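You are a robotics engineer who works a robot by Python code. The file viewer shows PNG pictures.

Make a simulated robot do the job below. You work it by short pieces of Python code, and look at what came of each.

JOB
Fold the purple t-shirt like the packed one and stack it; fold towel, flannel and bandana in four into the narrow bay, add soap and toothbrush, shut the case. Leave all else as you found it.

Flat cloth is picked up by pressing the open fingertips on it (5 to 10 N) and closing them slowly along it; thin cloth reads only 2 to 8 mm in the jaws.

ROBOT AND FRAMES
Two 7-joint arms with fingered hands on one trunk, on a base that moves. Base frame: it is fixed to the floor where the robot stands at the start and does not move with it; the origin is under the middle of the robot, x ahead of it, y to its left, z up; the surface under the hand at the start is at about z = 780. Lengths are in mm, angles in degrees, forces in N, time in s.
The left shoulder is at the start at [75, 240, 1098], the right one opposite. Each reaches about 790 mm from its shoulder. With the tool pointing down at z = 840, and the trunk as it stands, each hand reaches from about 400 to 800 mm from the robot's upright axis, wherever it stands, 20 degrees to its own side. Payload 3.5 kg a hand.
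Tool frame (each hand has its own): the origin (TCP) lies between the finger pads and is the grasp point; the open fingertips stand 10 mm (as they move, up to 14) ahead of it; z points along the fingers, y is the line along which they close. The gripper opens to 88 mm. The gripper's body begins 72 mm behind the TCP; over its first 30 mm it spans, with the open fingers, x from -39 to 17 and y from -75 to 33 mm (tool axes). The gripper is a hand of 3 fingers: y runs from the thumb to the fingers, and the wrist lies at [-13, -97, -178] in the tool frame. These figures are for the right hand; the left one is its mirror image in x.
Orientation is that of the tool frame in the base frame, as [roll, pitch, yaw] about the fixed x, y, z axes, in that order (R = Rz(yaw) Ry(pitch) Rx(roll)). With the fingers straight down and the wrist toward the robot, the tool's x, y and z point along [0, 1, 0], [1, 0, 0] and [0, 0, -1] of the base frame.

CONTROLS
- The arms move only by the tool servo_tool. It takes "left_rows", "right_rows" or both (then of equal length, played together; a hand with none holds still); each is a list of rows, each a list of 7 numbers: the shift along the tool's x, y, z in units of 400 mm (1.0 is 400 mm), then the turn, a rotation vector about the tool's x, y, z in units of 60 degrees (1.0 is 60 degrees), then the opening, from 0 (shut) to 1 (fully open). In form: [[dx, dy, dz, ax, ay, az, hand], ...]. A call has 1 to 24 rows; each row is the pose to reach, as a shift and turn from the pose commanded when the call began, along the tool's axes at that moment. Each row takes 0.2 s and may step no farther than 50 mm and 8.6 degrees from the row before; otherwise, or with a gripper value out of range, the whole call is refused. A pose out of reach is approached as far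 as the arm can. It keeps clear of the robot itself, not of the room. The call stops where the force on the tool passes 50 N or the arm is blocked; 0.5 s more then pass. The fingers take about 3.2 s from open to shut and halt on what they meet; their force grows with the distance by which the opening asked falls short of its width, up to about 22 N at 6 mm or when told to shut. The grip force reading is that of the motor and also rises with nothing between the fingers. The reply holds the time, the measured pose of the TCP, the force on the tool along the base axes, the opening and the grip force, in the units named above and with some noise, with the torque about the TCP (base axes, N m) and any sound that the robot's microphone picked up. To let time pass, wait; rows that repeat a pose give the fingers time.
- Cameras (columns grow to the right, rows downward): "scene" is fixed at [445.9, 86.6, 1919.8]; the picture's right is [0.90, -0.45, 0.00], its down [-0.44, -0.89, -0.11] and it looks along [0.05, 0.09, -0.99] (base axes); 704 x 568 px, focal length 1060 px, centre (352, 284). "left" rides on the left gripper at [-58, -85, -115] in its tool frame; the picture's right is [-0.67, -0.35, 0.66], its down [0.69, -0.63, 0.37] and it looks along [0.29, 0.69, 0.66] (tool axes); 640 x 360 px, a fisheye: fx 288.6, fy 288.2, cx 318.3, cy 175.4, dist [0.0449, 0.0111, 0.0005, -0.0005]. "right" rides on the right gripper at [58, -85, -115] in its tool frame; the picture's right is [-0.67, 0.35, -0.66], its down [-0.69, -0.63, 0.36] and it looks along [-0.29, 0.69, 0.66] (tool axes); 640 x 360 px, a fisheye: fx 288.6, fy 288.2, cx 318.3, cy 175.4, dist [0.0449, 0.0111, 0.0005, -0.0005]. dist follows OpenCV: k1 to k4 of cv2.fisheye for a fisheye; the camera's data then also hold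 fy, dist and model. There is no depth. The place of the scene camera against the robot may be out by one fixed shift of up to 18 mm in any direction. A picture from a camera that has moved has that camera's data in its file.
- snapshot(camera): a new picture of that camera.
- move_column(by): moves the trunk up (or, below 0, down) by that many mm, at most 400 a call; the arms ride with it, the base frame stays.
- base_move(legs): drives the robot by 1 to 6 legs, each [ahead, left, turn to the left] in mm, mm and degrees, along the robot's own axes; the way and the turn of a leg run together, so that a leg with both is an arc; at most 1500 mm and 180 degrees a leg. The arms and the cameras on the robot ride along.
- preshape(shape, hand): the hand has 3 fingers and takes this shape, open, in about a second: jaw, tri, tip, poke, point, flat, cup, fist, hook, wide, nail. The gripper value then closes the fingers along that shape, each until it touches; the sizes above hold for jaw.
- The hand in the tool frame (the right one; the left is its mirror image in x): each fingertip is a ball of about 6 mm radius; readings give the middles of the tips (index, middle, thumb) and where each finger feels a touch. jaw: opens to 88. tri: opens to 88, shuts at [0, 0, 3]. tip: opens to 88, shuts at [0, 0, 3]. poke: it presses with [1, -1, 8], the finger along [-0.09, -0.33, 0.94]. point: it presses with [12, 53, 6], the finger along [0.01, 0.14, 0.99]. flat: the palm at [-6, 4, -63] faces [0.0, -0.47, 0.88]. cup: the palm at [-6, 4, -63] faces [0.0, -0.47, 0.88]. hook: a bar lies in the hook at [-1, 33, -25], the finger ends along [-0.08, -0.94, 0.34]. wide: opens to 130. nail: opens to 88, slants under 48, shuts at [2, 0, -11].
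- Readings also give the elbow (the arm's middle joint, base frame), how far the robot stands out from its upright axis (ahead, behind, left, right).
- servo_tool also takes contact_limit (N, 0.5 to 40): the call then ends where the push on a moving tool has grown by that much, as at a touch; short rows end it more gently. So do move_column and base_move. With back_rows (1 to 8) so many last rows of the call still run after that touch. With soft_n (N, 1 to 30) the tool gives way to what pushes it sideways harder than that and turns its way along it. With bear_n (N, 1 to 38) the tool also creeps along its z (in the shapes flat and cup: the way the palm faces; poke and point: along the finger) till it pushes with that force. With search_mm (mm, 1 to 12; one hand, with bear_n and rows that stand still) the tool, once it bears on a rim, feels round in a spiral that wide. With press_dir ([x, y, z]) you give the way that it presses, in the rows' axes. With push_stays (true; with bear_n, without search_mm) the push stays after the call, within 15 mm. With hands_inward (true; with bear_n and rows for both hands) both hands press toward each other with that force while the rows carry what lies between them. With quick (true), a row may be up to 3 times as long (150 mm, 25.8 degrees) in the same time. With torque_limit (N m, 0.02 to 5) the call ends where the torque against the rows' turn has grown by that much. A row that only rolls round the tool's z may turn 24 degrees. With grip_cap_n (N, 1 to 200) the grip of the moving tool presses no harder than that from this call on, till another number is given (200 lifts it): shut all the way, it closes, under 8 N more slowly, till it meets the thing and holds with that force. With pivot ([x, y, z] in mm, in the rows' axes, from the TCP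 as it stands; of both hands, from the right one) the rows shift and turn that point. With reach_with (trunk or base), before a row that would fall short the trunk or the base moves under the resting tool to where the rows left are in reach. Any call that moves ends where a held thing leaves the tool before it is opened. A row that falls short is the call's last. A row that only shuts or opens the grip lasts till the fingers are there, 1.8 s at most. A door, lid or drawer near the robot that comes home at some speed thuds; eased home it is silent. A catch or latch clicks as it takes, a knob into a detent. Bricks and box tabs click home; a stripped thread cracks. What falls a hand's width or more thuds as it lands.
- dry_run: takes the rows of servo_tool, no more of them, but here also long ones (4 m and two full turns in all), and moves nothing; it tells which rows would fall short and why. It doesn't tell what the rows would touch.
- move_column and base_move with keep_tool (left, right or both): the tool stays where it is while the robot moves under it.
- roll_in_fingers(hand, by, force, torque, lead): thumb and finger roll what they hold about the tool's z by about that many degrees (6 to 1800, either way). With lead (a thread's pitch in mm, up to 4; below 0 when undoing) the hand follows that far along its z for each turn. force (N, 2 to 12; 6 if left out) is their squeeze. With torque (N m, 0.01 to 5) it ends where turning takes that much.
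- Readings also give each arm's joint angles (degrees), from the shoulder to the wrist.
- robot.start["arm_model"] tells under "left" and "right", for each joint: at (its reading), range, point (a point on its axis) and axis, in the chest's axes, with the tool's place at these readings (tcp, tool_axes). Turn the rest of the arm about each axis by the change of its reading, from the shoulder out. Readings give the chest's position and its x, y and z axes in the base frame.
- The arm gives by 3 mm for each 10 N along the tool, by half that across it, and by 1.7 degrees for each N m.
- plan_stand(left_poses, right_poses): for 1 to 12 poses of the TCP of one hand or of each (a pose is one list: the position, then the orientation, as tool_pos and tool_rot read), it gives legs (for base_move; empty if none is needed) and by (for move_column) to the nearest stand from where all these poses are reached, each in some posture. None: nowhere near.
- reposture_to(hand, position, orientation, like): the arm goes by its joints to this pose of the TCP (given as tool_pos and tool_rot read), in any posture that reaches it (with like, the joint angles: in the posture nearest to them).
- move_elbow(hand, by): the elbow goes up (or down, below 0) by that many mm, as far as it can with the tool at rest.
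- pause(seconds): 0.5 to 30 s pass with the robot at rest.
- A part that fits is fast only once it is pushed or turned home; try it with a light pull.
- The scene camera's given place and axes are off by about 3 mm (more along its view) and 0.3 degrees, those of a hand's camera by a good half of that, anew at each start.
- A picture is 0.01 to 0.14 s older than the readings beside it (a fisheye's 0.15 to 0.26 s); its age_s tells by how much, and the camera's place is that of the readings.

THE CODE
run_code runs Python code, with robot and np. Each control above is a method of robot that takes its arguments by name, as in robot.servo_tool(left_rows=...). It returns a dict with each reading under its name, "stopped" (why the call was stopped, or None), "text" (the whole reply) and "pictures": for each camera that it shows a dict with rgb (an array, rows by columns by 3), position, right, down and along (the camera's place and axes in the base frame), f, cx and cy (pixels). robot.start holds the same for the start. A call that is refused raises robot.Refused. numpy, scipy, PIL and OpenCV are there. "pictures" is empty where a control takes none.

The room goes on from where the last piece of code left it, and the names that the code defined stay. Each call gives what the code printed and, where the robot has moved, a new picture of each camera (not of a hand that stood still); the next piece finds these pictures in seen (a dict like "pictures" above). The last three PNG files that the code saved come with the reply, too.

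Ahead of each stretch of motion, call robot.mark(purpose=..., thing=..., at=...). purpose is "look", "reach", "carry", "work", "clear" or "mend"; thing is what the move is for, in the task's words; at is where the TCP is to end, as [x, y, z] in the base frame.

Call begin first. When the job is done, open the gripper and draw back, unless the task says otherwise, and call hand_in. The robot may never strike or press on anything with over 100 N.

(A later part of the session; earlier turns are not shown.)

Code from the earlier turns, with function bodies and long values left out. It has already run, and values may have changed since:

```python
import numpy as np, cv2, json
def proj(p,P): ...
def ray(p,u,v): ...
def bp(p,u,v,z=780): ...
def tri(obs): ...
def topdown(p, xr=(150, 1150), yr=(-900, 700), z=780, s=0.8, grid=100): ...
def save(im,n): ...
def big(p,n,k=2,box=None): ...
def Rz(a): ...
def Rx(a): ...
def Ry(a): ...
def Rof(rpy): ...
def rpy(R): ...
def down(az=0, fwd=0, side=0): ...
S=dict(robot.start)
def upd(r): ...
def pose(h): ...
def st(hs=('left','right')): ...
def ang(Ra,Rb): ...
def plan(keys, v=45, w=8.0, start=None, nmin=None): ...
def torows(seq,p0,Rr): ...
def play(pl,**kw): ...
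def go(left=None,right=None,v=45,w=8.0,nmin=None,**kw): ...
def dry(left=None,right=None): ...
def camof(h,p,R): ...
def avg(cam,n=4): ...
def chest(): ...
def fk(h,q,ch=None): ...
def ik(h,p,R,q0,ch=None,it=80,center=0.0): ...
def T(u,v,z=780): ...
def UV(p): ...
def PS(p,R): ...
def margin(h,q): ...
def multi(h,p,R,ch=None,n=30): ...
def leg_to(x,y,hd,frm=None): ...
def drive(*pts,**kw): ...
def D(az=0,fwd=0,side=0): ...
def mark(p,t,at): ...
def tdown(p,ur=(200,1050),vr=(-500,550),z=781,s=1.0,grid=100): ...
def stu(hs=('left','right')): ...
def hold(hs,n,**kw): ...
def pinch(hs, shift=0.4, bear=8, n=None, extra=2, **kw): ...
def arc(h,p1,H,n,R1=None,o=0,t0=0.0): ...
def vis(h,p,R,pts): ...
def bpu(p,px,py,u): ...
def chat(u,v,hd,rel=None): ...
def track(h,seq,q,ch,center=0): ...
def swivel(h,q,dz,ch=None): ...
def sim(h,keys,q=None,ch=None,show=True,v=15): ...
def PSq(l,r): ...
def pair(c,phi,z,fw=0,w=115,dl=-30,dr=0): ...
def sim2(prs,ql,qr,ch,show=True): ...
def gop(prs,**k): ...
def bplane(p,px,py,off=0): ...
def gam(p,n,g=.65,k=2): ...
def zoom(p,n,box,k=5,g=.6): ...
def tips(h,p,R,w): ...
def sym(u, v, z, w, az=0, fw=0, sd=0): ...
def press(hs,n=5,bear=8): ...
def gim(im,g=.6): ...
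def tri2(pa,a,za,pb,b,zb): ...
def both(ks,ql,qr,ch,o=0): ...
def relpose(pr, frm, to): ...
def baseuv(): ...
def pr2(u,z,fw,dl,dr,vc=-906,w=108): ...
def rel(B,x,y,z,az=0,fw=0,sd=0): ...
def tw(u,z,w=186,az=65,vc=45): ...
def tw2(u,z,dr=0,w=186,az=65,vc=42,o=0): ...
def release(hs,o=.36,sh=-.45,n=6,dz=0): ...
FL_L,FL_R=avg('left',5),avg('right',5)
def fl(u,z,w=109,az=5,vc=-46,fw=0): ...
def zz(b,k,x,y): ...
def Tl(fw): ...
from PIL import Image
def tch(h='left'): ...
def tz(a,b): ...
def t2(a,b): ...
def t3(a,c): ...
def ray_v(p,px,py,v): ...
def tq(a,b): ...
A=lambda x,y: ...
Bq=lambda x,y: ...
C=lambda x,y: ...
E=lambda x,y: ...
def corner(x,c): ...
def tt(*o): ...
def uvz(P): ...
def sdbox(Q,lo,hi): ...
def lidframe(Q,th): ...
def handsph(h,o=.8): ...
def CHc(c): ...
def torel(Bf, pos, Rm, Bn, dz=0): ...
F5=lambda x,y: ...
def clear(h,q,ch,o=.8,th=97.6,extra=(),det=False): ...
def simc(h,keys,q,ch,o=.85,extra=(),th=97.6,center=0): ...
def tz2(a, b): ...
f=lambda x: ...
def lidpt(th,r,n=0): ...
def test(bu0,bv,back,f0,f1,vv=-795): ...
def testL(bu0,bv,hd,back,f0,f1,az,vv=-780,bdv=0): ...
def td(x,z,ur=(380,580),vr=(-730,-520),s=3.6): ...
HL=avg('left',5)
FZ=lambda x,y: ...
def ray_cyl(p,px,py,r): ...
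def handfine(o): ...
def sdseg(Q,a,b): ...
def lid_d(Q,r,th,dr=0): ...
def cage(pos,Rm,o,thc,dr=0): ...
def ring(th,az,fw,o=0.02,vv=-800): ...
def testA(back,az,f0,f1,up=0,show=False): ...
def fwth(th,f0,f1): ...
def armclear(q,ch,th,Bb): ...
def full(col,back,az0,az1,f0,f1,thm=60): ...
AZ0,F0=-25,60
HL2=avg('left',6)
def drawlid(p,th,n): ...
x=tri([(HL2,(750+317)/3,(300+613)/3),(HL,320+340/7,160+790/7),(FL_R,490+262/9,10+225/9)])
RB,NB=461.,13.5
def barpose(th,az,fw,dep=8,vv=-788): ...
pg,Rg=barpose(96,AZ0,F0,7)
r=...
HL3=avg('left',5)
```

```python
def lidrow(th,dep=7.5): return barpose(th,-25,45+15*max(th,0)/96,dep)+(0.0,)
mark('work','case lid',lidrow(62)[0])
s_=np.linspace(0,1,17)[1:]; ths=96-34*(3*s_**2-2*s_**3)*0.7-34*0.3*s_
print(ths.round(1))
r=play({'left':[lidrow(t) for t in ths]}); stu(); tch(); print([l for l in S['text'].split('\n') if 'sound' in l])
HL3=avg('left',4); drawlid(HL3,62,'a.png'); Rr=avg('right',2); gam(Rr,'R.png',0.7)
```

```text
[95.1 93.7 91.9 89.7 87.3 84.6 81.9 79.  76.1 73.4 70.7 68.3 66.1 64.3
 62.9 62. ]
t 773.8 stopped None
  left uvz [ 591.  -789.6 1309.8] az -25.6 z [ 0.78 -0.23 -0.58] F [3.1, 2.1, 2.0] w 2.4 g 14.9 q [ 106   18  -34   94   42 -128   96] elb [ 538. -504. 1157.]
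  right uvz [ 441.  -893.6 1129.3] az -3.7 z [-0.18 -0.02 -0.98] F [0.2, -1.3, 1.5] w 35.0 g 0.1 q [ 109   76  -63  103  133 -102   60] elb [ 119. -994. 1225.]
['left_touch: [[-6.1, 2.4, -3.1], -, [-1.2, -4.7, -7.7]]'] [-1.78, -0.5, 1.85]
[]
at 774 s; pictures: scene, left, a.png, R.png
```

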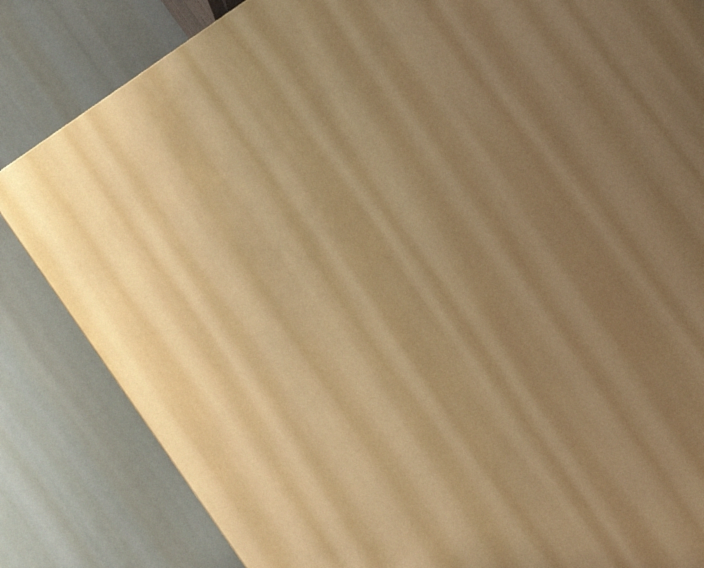

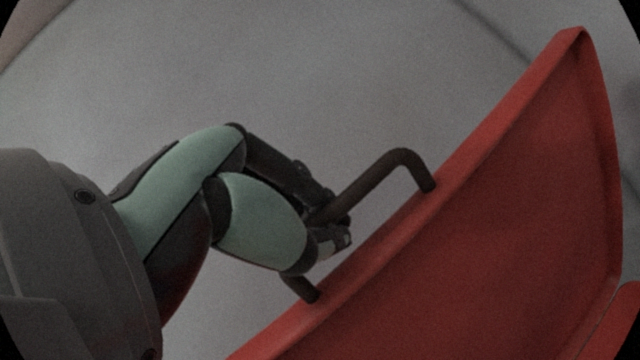

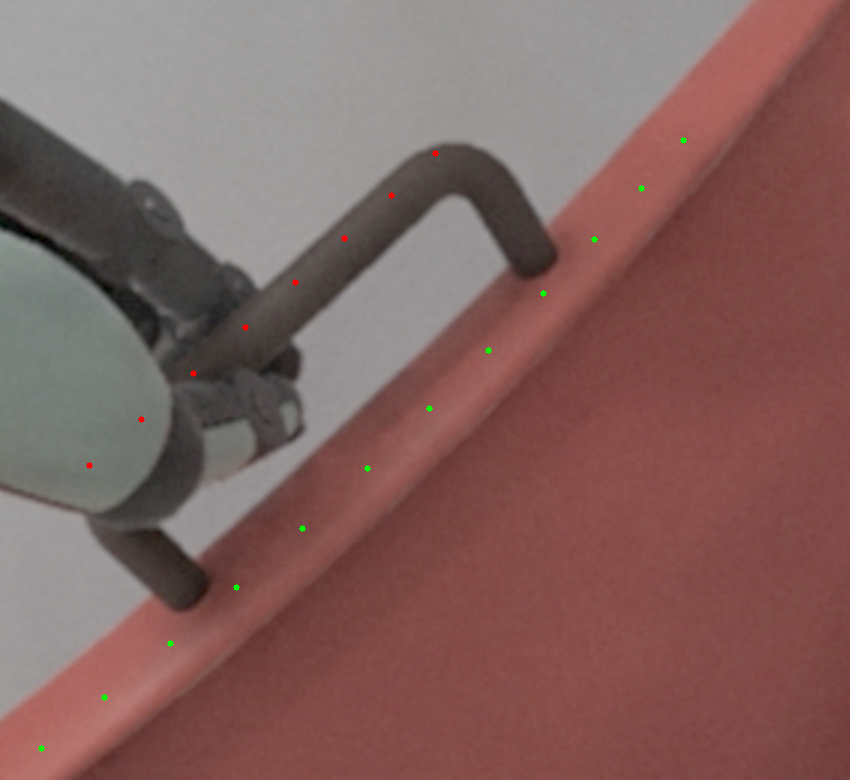

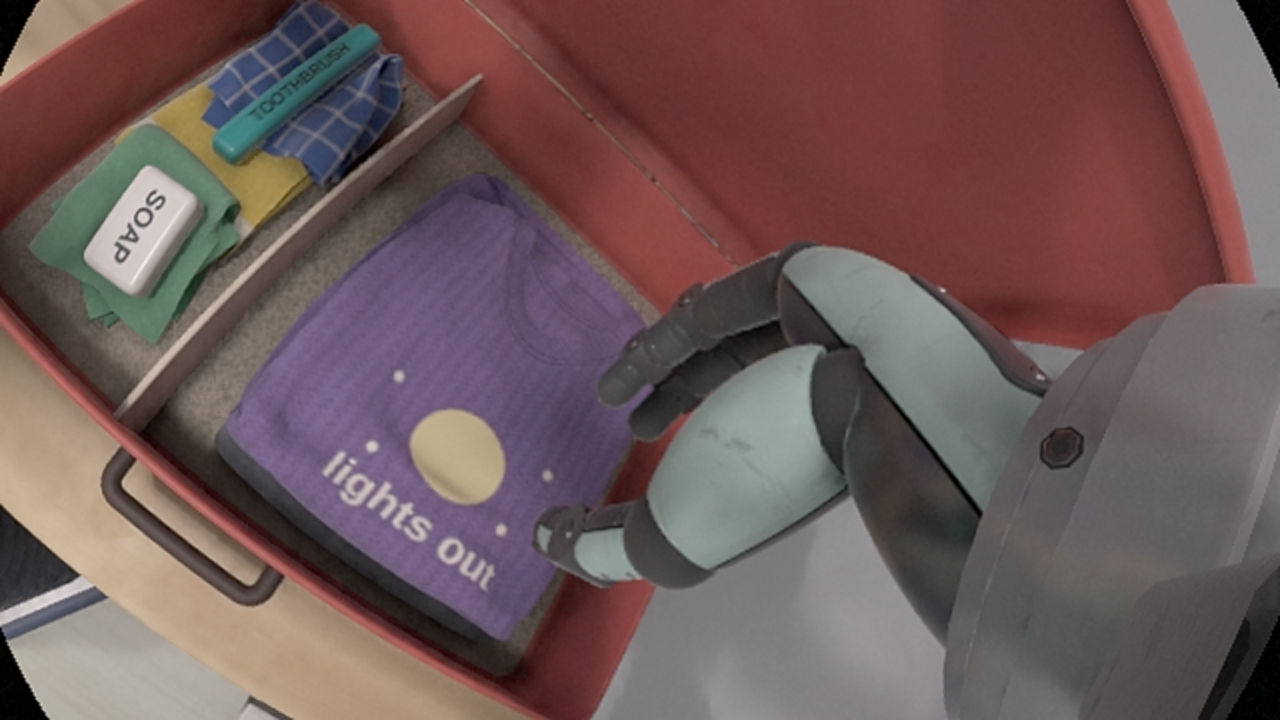

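```python
B=baseuv(); p_before=pose('left')[0]
r=drive((B[0]-220,B[1],B[2]),keep_tool='left'); stu(); tch(); print((UV(pose('left')[0])-UV(p_before)).round(1))
B2=baseuv(); q=np.array(S['left_joint angles']); ch=chest()
for th in np.arange(60,-1,-2):
    k=lidrow(th); q,e,_=ik('left',k[0],k[1],q,ch)
    if th%10==0: a=armclear(q,ch,th,B2); print(th,q.round(),round(e),[round(x) for x in a[:3]],a[3].round())
r=dry(left=[lidrow(t) for t in (50,40,30,20,10,0)])
HL3=avg('left',4); drawlid(HL3,62,'a.png')
```

```text
base uv [-112.8 -470.8] -30.4 None
t 778.8 stopped None
  left uvz [ 591.3 -787.3 1309.5] az -25.6 z [ 0.78 -0.22 -0.58] F [2.5, -2.1, 2.3] w 0.0 g 15.4 q [109  32 -45  59  31 -72  74] elb [ 347. -446. 1190.]
  right uvz [ 223.  -891.7 1129.1] az -3.4 z [-0.18 -0.02 -0.98] F [-0.9, -0.6, 1.2] w 35.0 g 0.1 q [ 109   76  -63  103  133 -102   61] elb [ -97. -993. 1225.]
[] [-1.78, -0.5, 1.85]
[ 0.3  2.3 -0.3]
60 [108.  31. -44.  62.  31. -76.  77.] 0 [130, 232, 315] [ 350. -452. 1183.]
50 [100.  30. -42.  81.  33. -95.  87.] 0 [125, 193, 298] [ 358. -449. 1143.]
40 [  93.   25.  -41.   95.   33. -111.   95.] 0 [90, 145, 261] [ 353. -460. 1096.]
30 [  85.   20.  -44.  103.   30. -122.  102.] 0 [61, 93, 208] [ 338. -469. 1043.]
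20 [  77.   15.  -49.  107.   25. -127.  108.] 0 [42, 51, 157] [ 319. -469.  992.]
10 [  69.   14.  -57.  107.   19. -126.  114.] 0 [31, 37, 118] [ 303. -458.  953.]
0 [  64.   14.  -66.  102.   13. -122.  121.] 0 [40, 43, 91] [ 292. -444.  926.]
every row is in reach
left fingertips at the last pose, as now bent (base frame): [[457.0, -731.0, 913.0], [457.0, -719.0, 911.0], [452.0, -728.0, 909.0]]
at 779 s; pictures: scene, right, a.png
```

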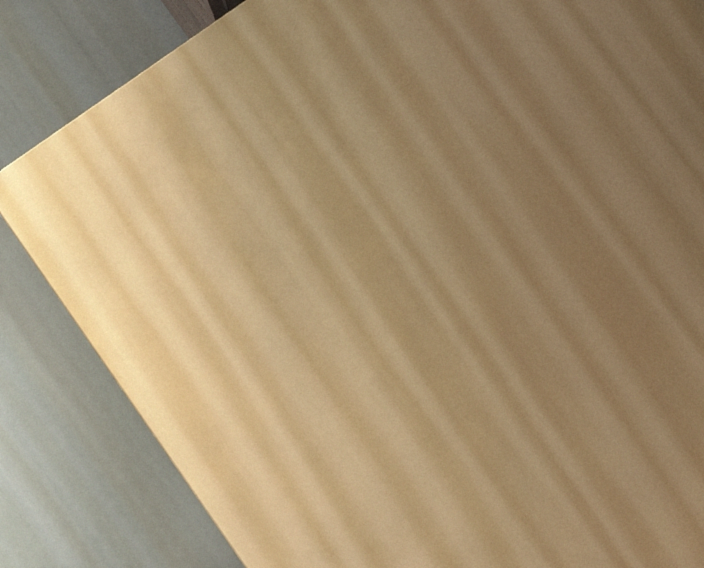

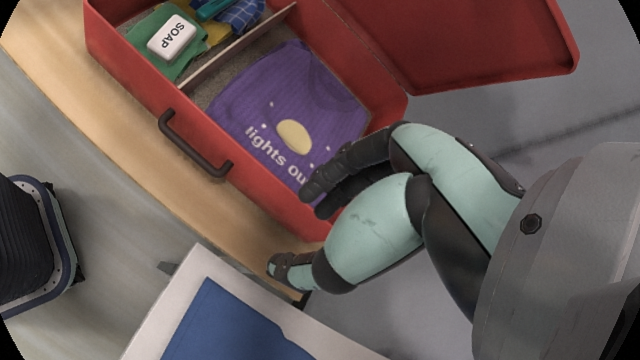

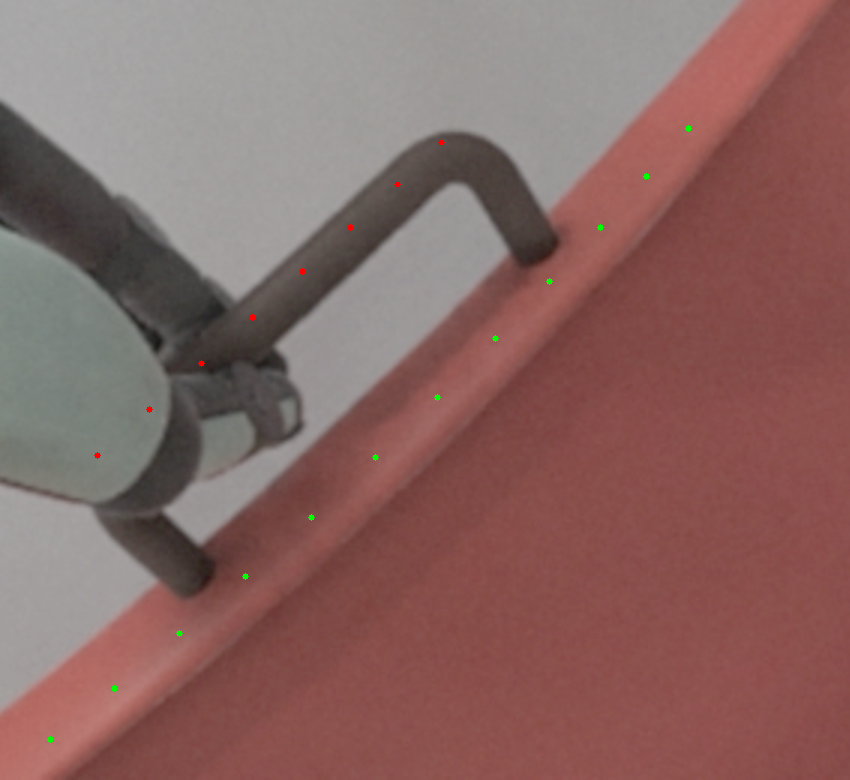

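```python
mark('work','case lid',lidrow(0)[0])
s_=np.linspace(0,1,17)[1:]; ths=62-42*(3*s_**2-2*s_**3)*0.6-42*0.4*s_
r=play({'left':[lidrow(t,8.5) for t in ths]}); stu(); tch(); print([l for l in S['text'].split('\n') if 'sound' in l])
print(armclear(np.array(S['left_joint angles']),chest(),20,B2))
HL3=avg('left',4); drawlid(HL3,20,'a.png'); Rr=avg('right',3); gam(Rr,'R.png',0.7)
```

```text
t 782.4 stopped None
  left uvz [ 366.4 -789.5 1067.2] az -24.4 z [ 0.72 -0.21 -0.67] F [4.9, 2.3, 4.1] w 0.0 g 15.0 q [  76   15  -49  107   25 -127  108] elb [ 316. -467.  992.]
  right uvz [ 222.9 -891.1 1129.3] az -3.4 z [-0.18 -0.02 -0.98] F [-0.1, -0.2, 1.2] w 35.0 g 0.0 q [ 109   76  -63  103  133 -102   60] elb [ -97. -993. 1225.]
['left_touch: [[-4.4, 7.8, -8.7], -, -]'] [-1.78, -0.5, 1.85]
[]
(np.float64(43.903198866982535), np.float64(51.26050931645928), np.float64(156.29477907609316), array([ 317.2, -469.3,  991.3]), array([ 373.57722957,  -39.9125652 , 1115.87643352]))
at 782 s; pictures: scene, left, a.png, R.png
```

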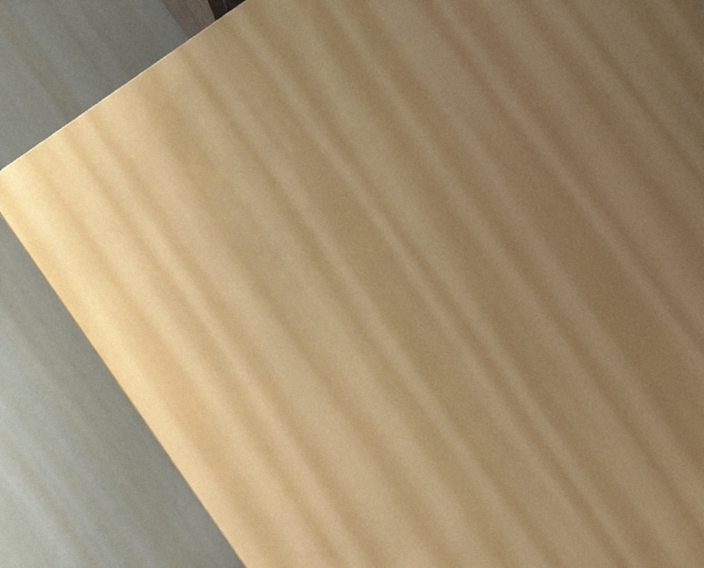

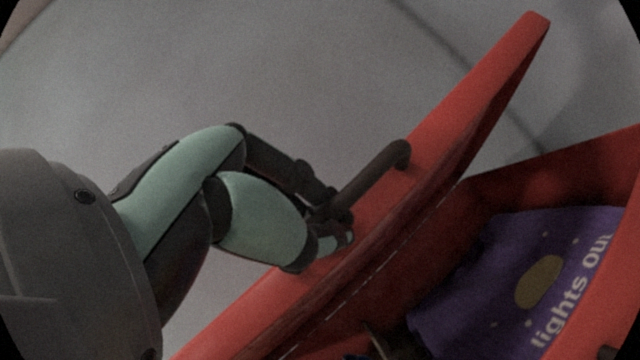

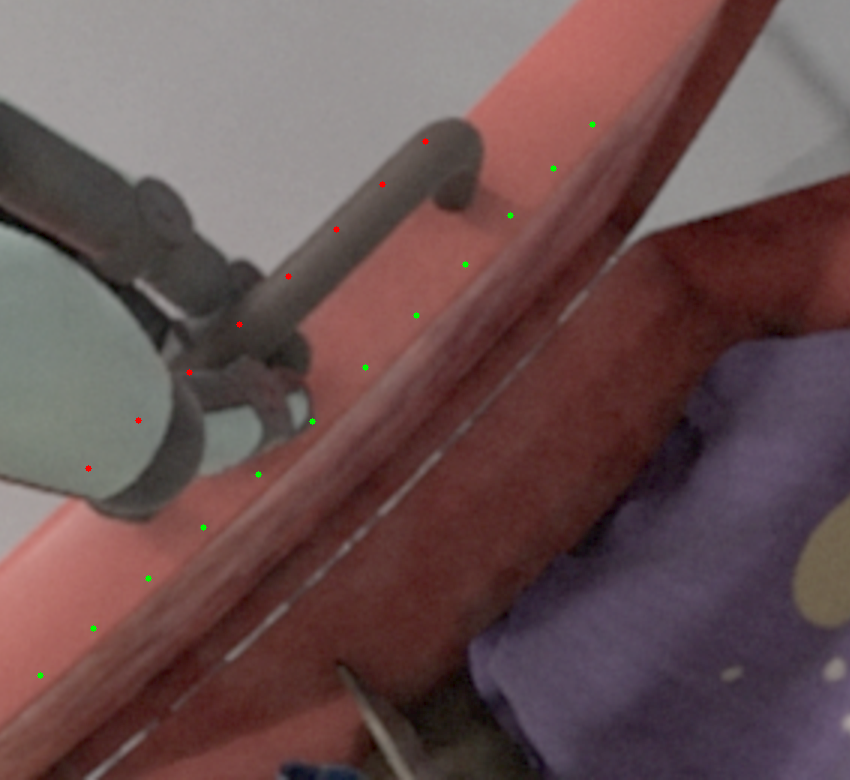

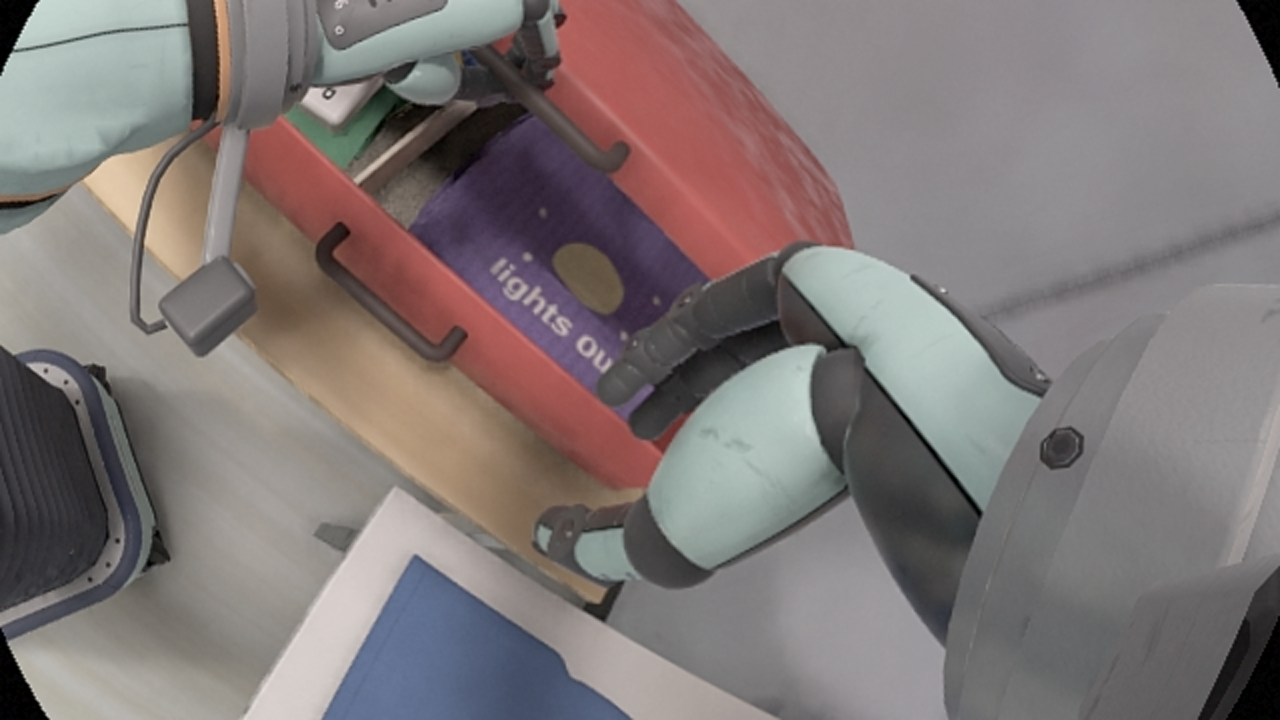

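```python
s_=np.linspace(0,1,10)[1:]; ths=20-17.3*(3*s_**2-2*s_**3)*0.7-17.3*0.3*s_
r=play({'left':[lidrow(t,9.5) for t in ths]}); stu(['left']); tch(); print([l for l in S['text'].split('\n') if 'sound' in l])
if not r['stopped']:
    r=play({'left':[lidrow(t,9.5) for t in np.arange(2.25,-1.1,-.45)]},contact_limit=7); stu(['left']); tch(); print(S['text'][-250:]); print([l for l in S['text'].split('\n') if 'sound' in l])
HL3=avg('left',4); drawlid(HL3,0,'a.png'); Rr=avg('right',3); gam(Rr,'R.png',0.7)
```

```text
t 784.7 stopped None
  left uvz [ 335.4 -790.   931.4] az -25.6 z [ 0.69 -0.19 -0.7 ] F [3.0, 2.5, 5.6] w 0.0 g 10.9 q [  65   13  -63  104   13 -123  118] elb [ 292. -444.  932.]
['left_touch: [[-5.9, 6.6, -9.8], -, [0.1, -6.3, -14.4]]'] [-1.78, -0.5, 1.85]
[]
STOPPED: stopped in row 8 (left hand): the force on the tool changed by as much as was asked; the commanded pose now lies on the row's line, as far along as the tool got
t 787.0 stopped stopped in row 8 (left hand): the force on the tool changed by as much as was asked; the commanded pose now lies on the row's line, as far along as the tool got
  left uvz [ 334.6 -790.   908.6] az -24.9 z [ 0.68 -0.19 -0.71] F [1.4, 1.5, 4.6] w 0.0 g 15.1 q [  64   13  -66  102   12 -121  121] elb [ 289. -440.  926.]
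['left_touch: [[-7.9, 8.3, -11.9], -, [0.0, -3.4, -17.1]]'] [-1.78, -0.5, 1.85]
8, -0.3576, -0.1973], [0.3649, 0.931, 0.0005], [0.1835, -0.0725, 0.9803]]
stops so far: 1
stopped in row 8 (left hand): the force on the tool changed by as much as was asked; the commanded pose now lies on the row's line, as far along as the tool got
[]
at 787 s; pictures: scene, left, a.png, R.png
```

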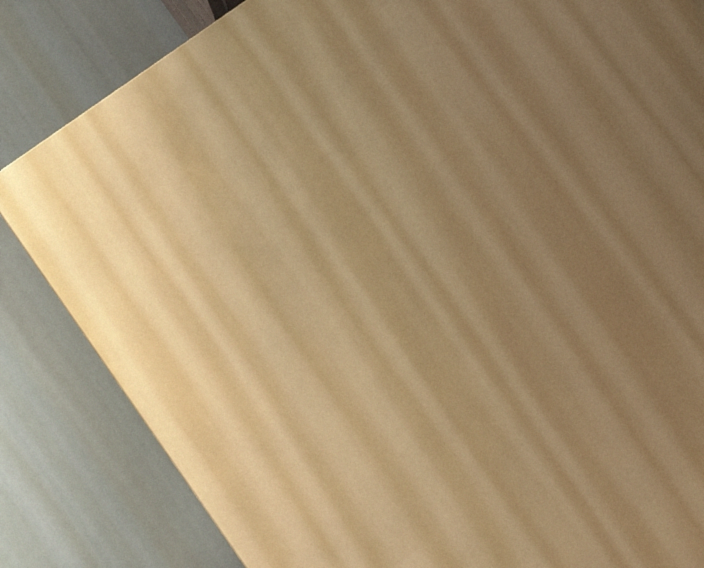

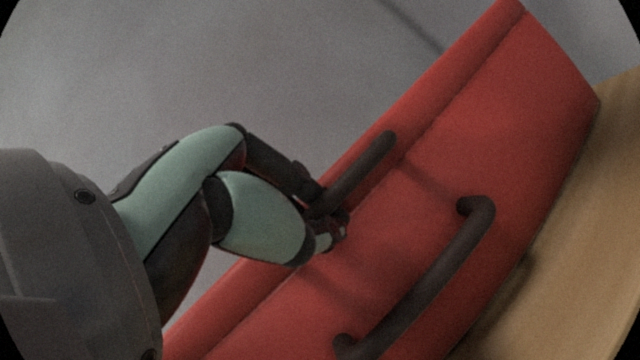

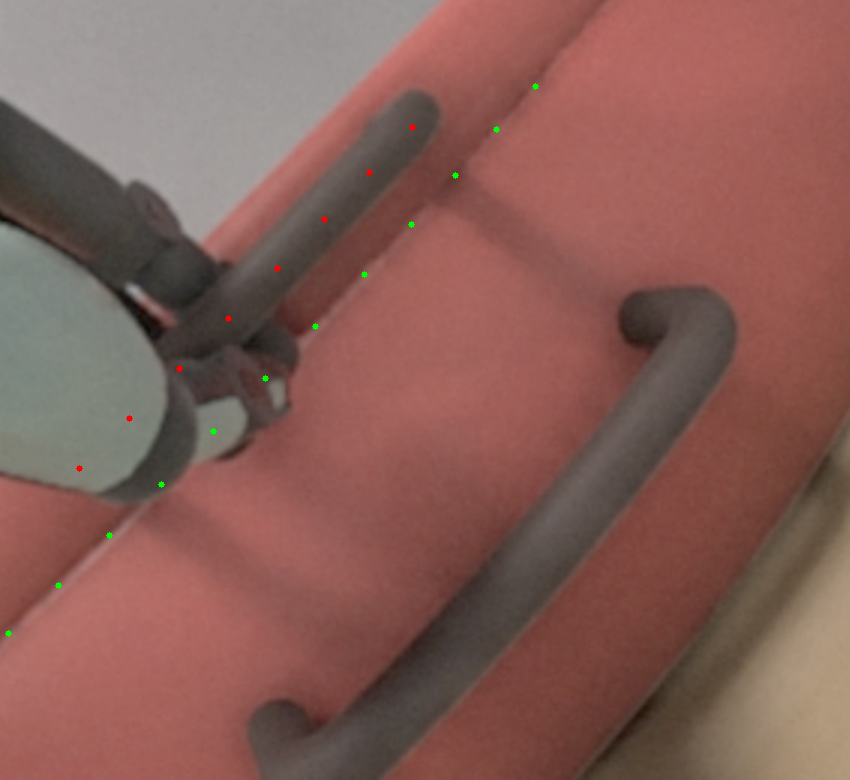

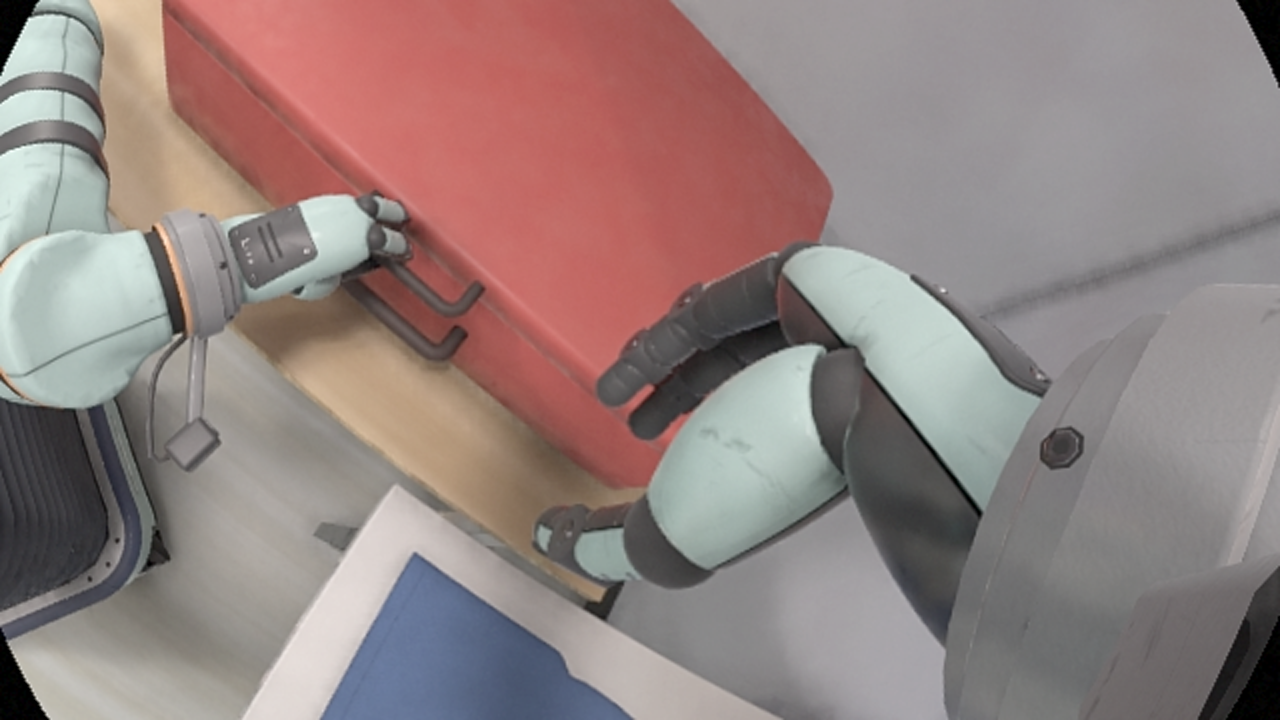

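```python
mark('clear','case lid',T(215,-700,1040))
p,Rl=pose('left'); Y,Z=Rl[:,1],Rl[:,2]
r=go(left=[(p-9*Y-2*Z,Rl,.46)],nmin=[8]); stu(['left']); tch(); print(S['left_fingertips'])
r=go(left=[(p-7*Y-16*Z,Rl,.48),(p-2*Y-45*Z,Rl,.55)],v=8,contact_limit=8); stu(['left']); tch()
L=avg('left',3); Rr=avg('right',3); gam(L,'L.png',0.7); gam(Rr,'R.png',0.7)
```

```text
t 789.0 stopped None
  left uvz [ 324.8 -787.2  904.4] az -25.0 z [ 0.68 -0.19 -0.71] F [-3.1, 0.2, 2.5] w 38.8 g 0.0 q [  63   12  -66  102   11 -122  121] elb [ 284. -440.  919.]
['left_touch: [-, [11.5, 39.6, -2.1], -]'] [-1.78, -0.5, 1.85]
[[-5.5, 26.2, 3.1], [8.9, 23.3, 3.2], [0.2, -26.5, 2.6]]
t 791.8 stopped None
  left uvz [ 307.3 -777.1  939.6] az -25.0 z [ 0.68 -0.19 -0.71] F [0.6, 1.3, 4.3] w 47.3 g 0.0 q [  62   10  -62  108   14 -129  118] elb [ 276. -445.  916.]
[] [-1.78, -0.5, 1.85]
at 792 s; pictures: scene, left, L.png, R.png
```

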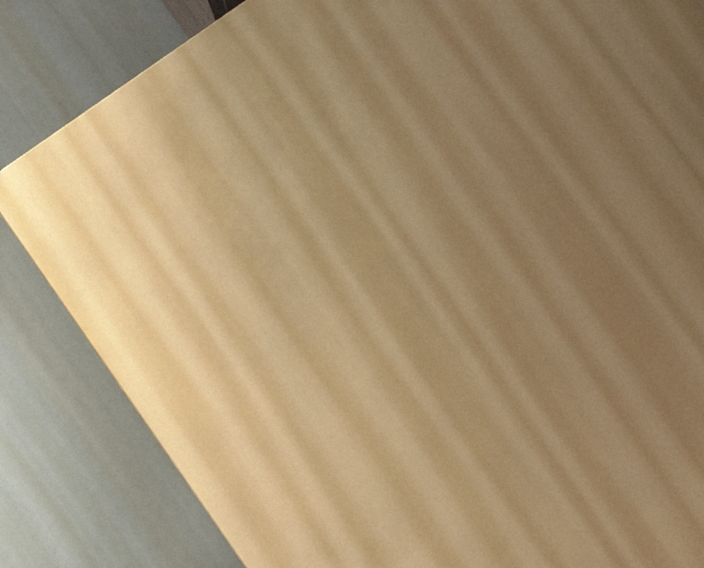

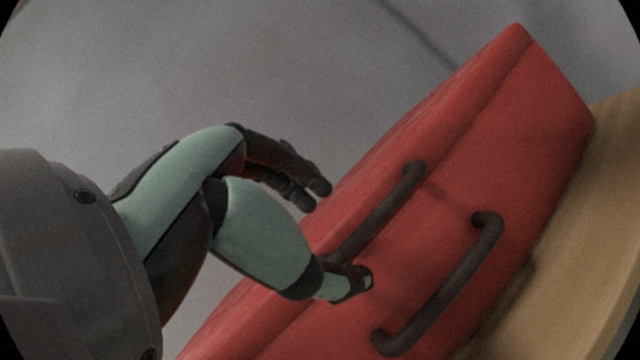

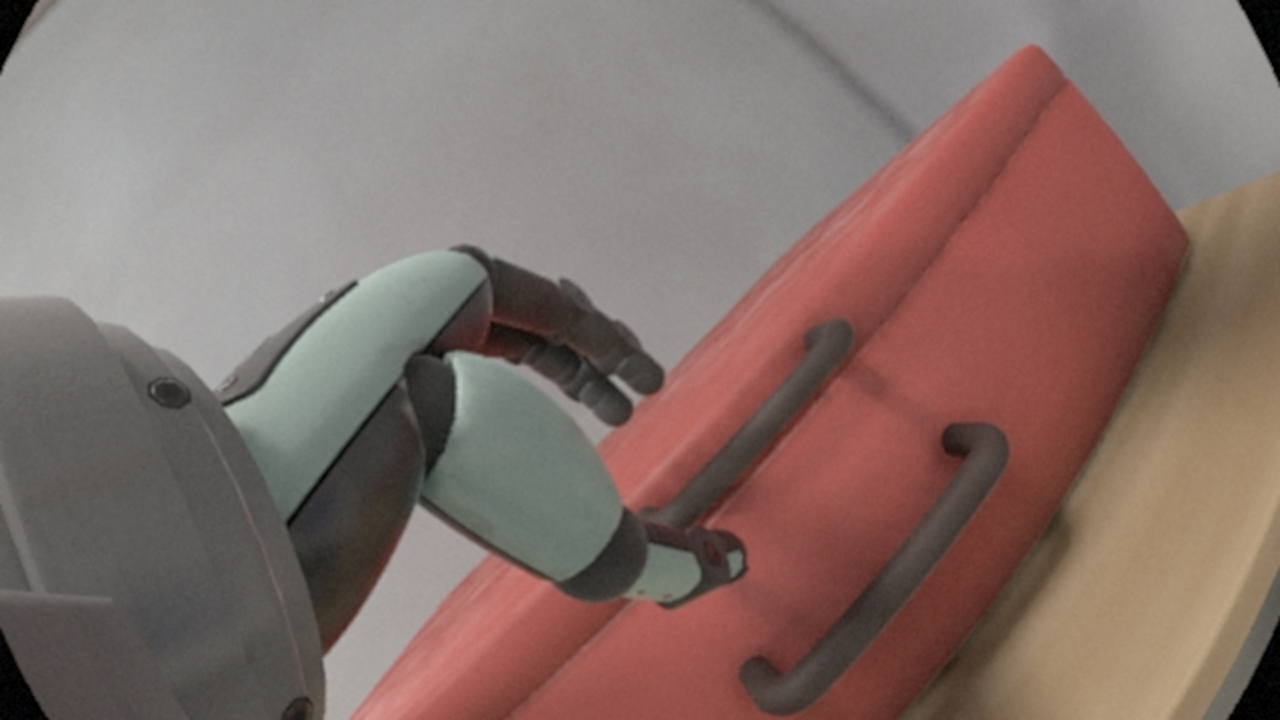

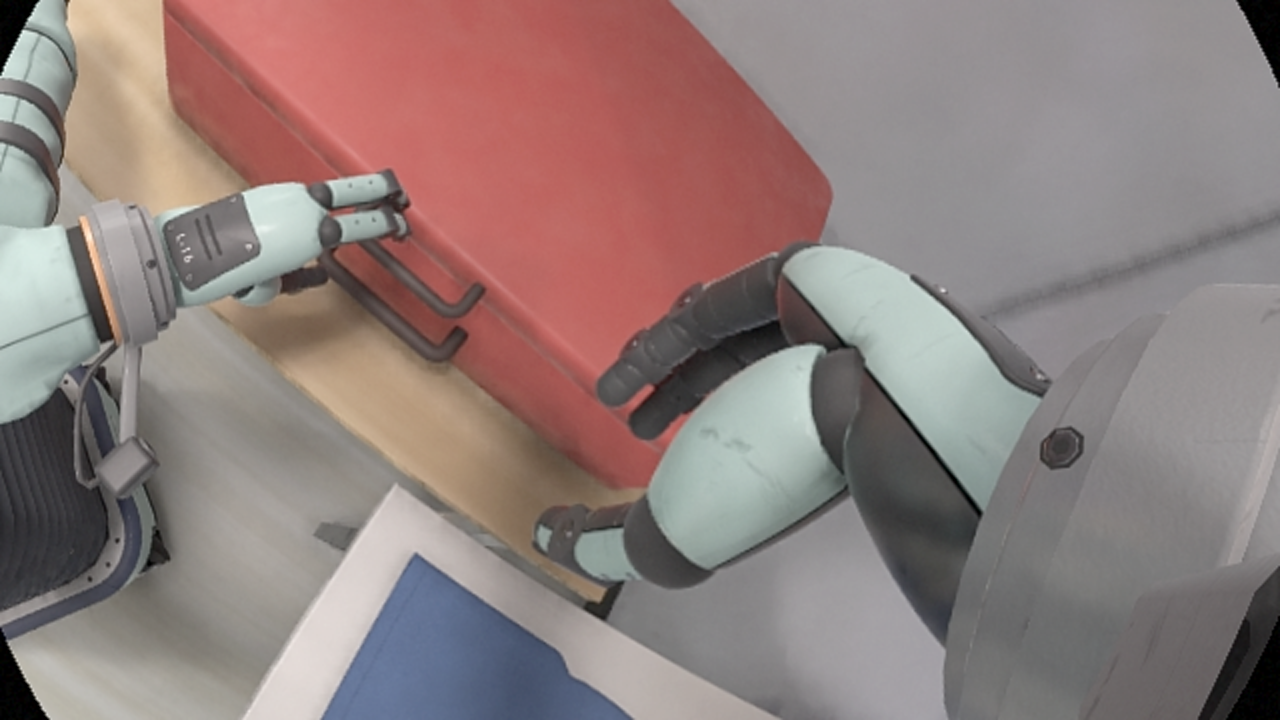

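```python
k=[(T(285,-745,985),D(-27,42),.7),(T(275,-640,1085),D(-32,28),1.0)]
q=simc('left',k,S['left_joint angles'],chest(),o=1,th=0)
pr,Rr_=pose('right')
mark('clear','case',k[-1][0])
r=go(left=k,right=[(pr,Rr_,.6),(pr,Rr_,1.0)],v=30,nmin=[3,7]); stu()
L=avg('left',4); Rr=avg('right',4); gam(L,'L.png',0.7); gam(Rr,'R.png',0.7)
print([UV(bp(Rr,x/2,y/2,780)).round() for x,y in [(172,105)]])
```

```text
[ 285. -745.  985.] [  59.    9.  -55.  120.   20. -138.  110.] err 0 elb [ 266. -447.  906.] {'lid': (49, 19), 'case': (52, 19), 'wall': (677, 1), 'table': (71, 19)}
  [ 275. -640. 1085.] [  54.  -20.  -22.  141.   29. -161.   72.] err 10 elb [ 152. -522.  899.] {'lid': (58, 19), 'case': (61, 19), 'wall': (690, 1), 'table': (59, 19)}
SHORT {'left': 26.297994285277017, 'right': 1.1575836902790304} time: 794.6
left_tool_pos: [377.9, -606.0, 1066.1]
left_tool_rot: [149.8, 0.3, 67.7]
left_wrist_force: [-0.6, -1.6, 2.5]
left_wrist_torque: [0.24, 0.31, 0.29]
left_gripper_width: 81.3
left_gripper_force: 0.0
left_shape: jaw
left_fingertips: [[-6.7, 48.2, 2.1], [10.5, 48.0, 2.6], [0.5, -49.1, 1.8]]
left_joint angles: [53.9, -14.2, -27.0, 138.6, 36.5, -165.4, 86.0]
left_elbow: [252.0, -470.0, 893.0]
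t 794.6 stopped None
  left uvz [ 277.3 -658.1 1066.1] az -31.2 z [ 0.46 -0.2  -0.86] F [-0.6, -1.6, 2.5] w 81.3 g 0.0 q [  54  -14  -27  139   36 -165   86] elb [ 174. -504.  893.]
  right uvz [ 222.3 -889.8 1130.1] az -3.4 z [-0.18 -0.02 -0.98] F [-0.7, -1.7, 1.2] w 78.5 g 0.1 q [ 109   76  -63  103  133 -102   61] elb [ -95. -992. 1225.]
[array([ 358., -529.,  780.])]
at 795 s; pictures: scene, right, left, L.png, R.png
```

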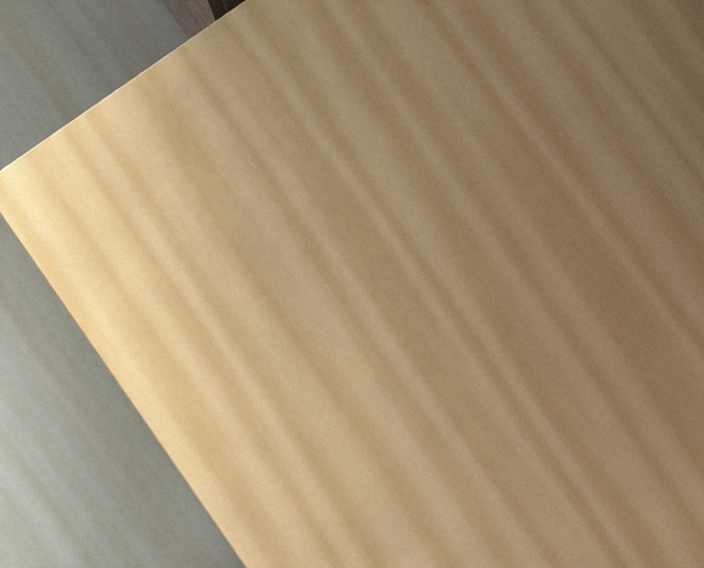

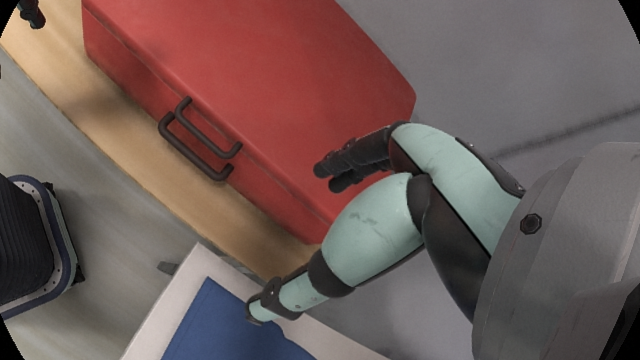

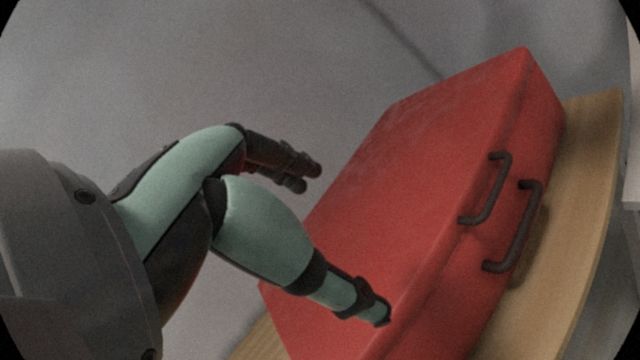

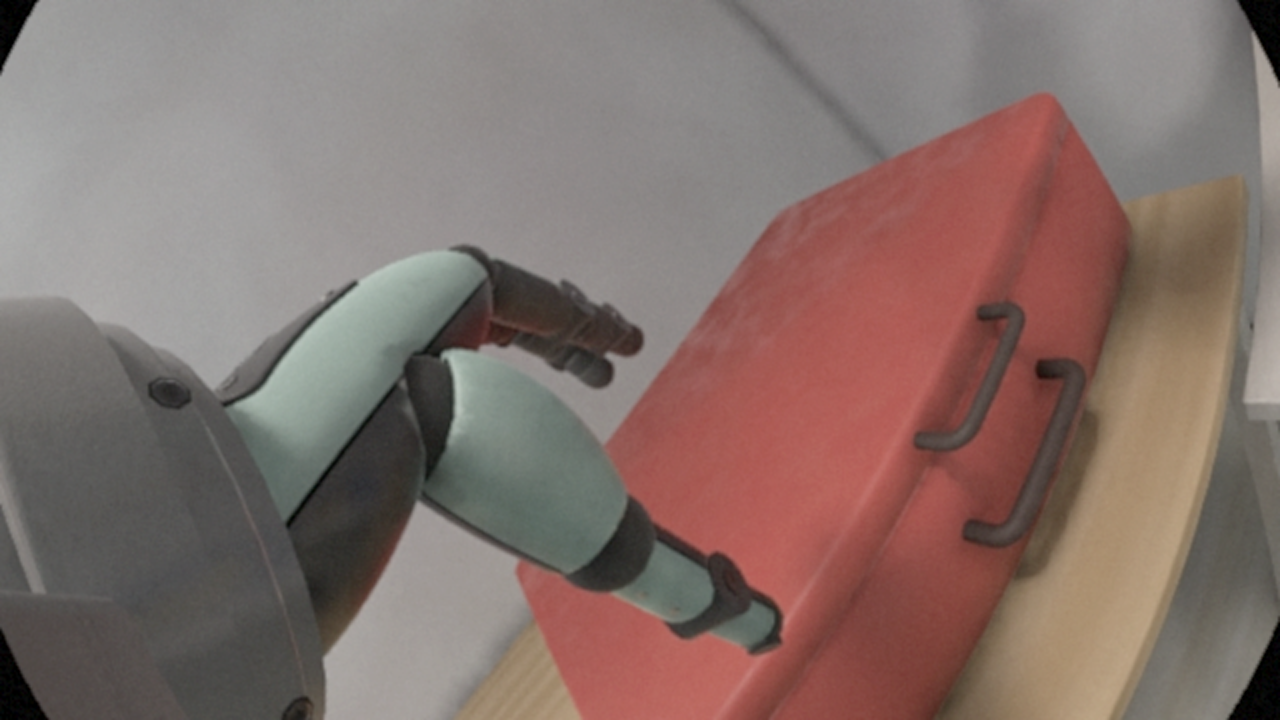

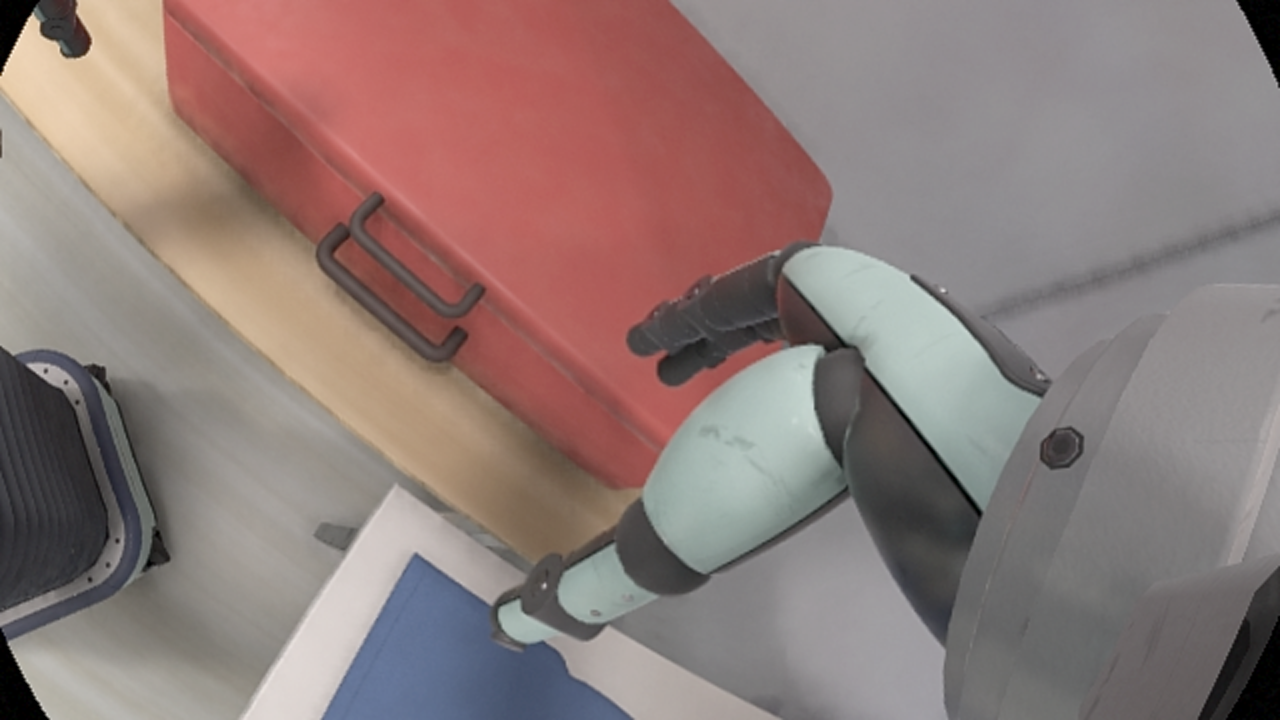

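Request:
hand_in()

```text
Handed in.
```

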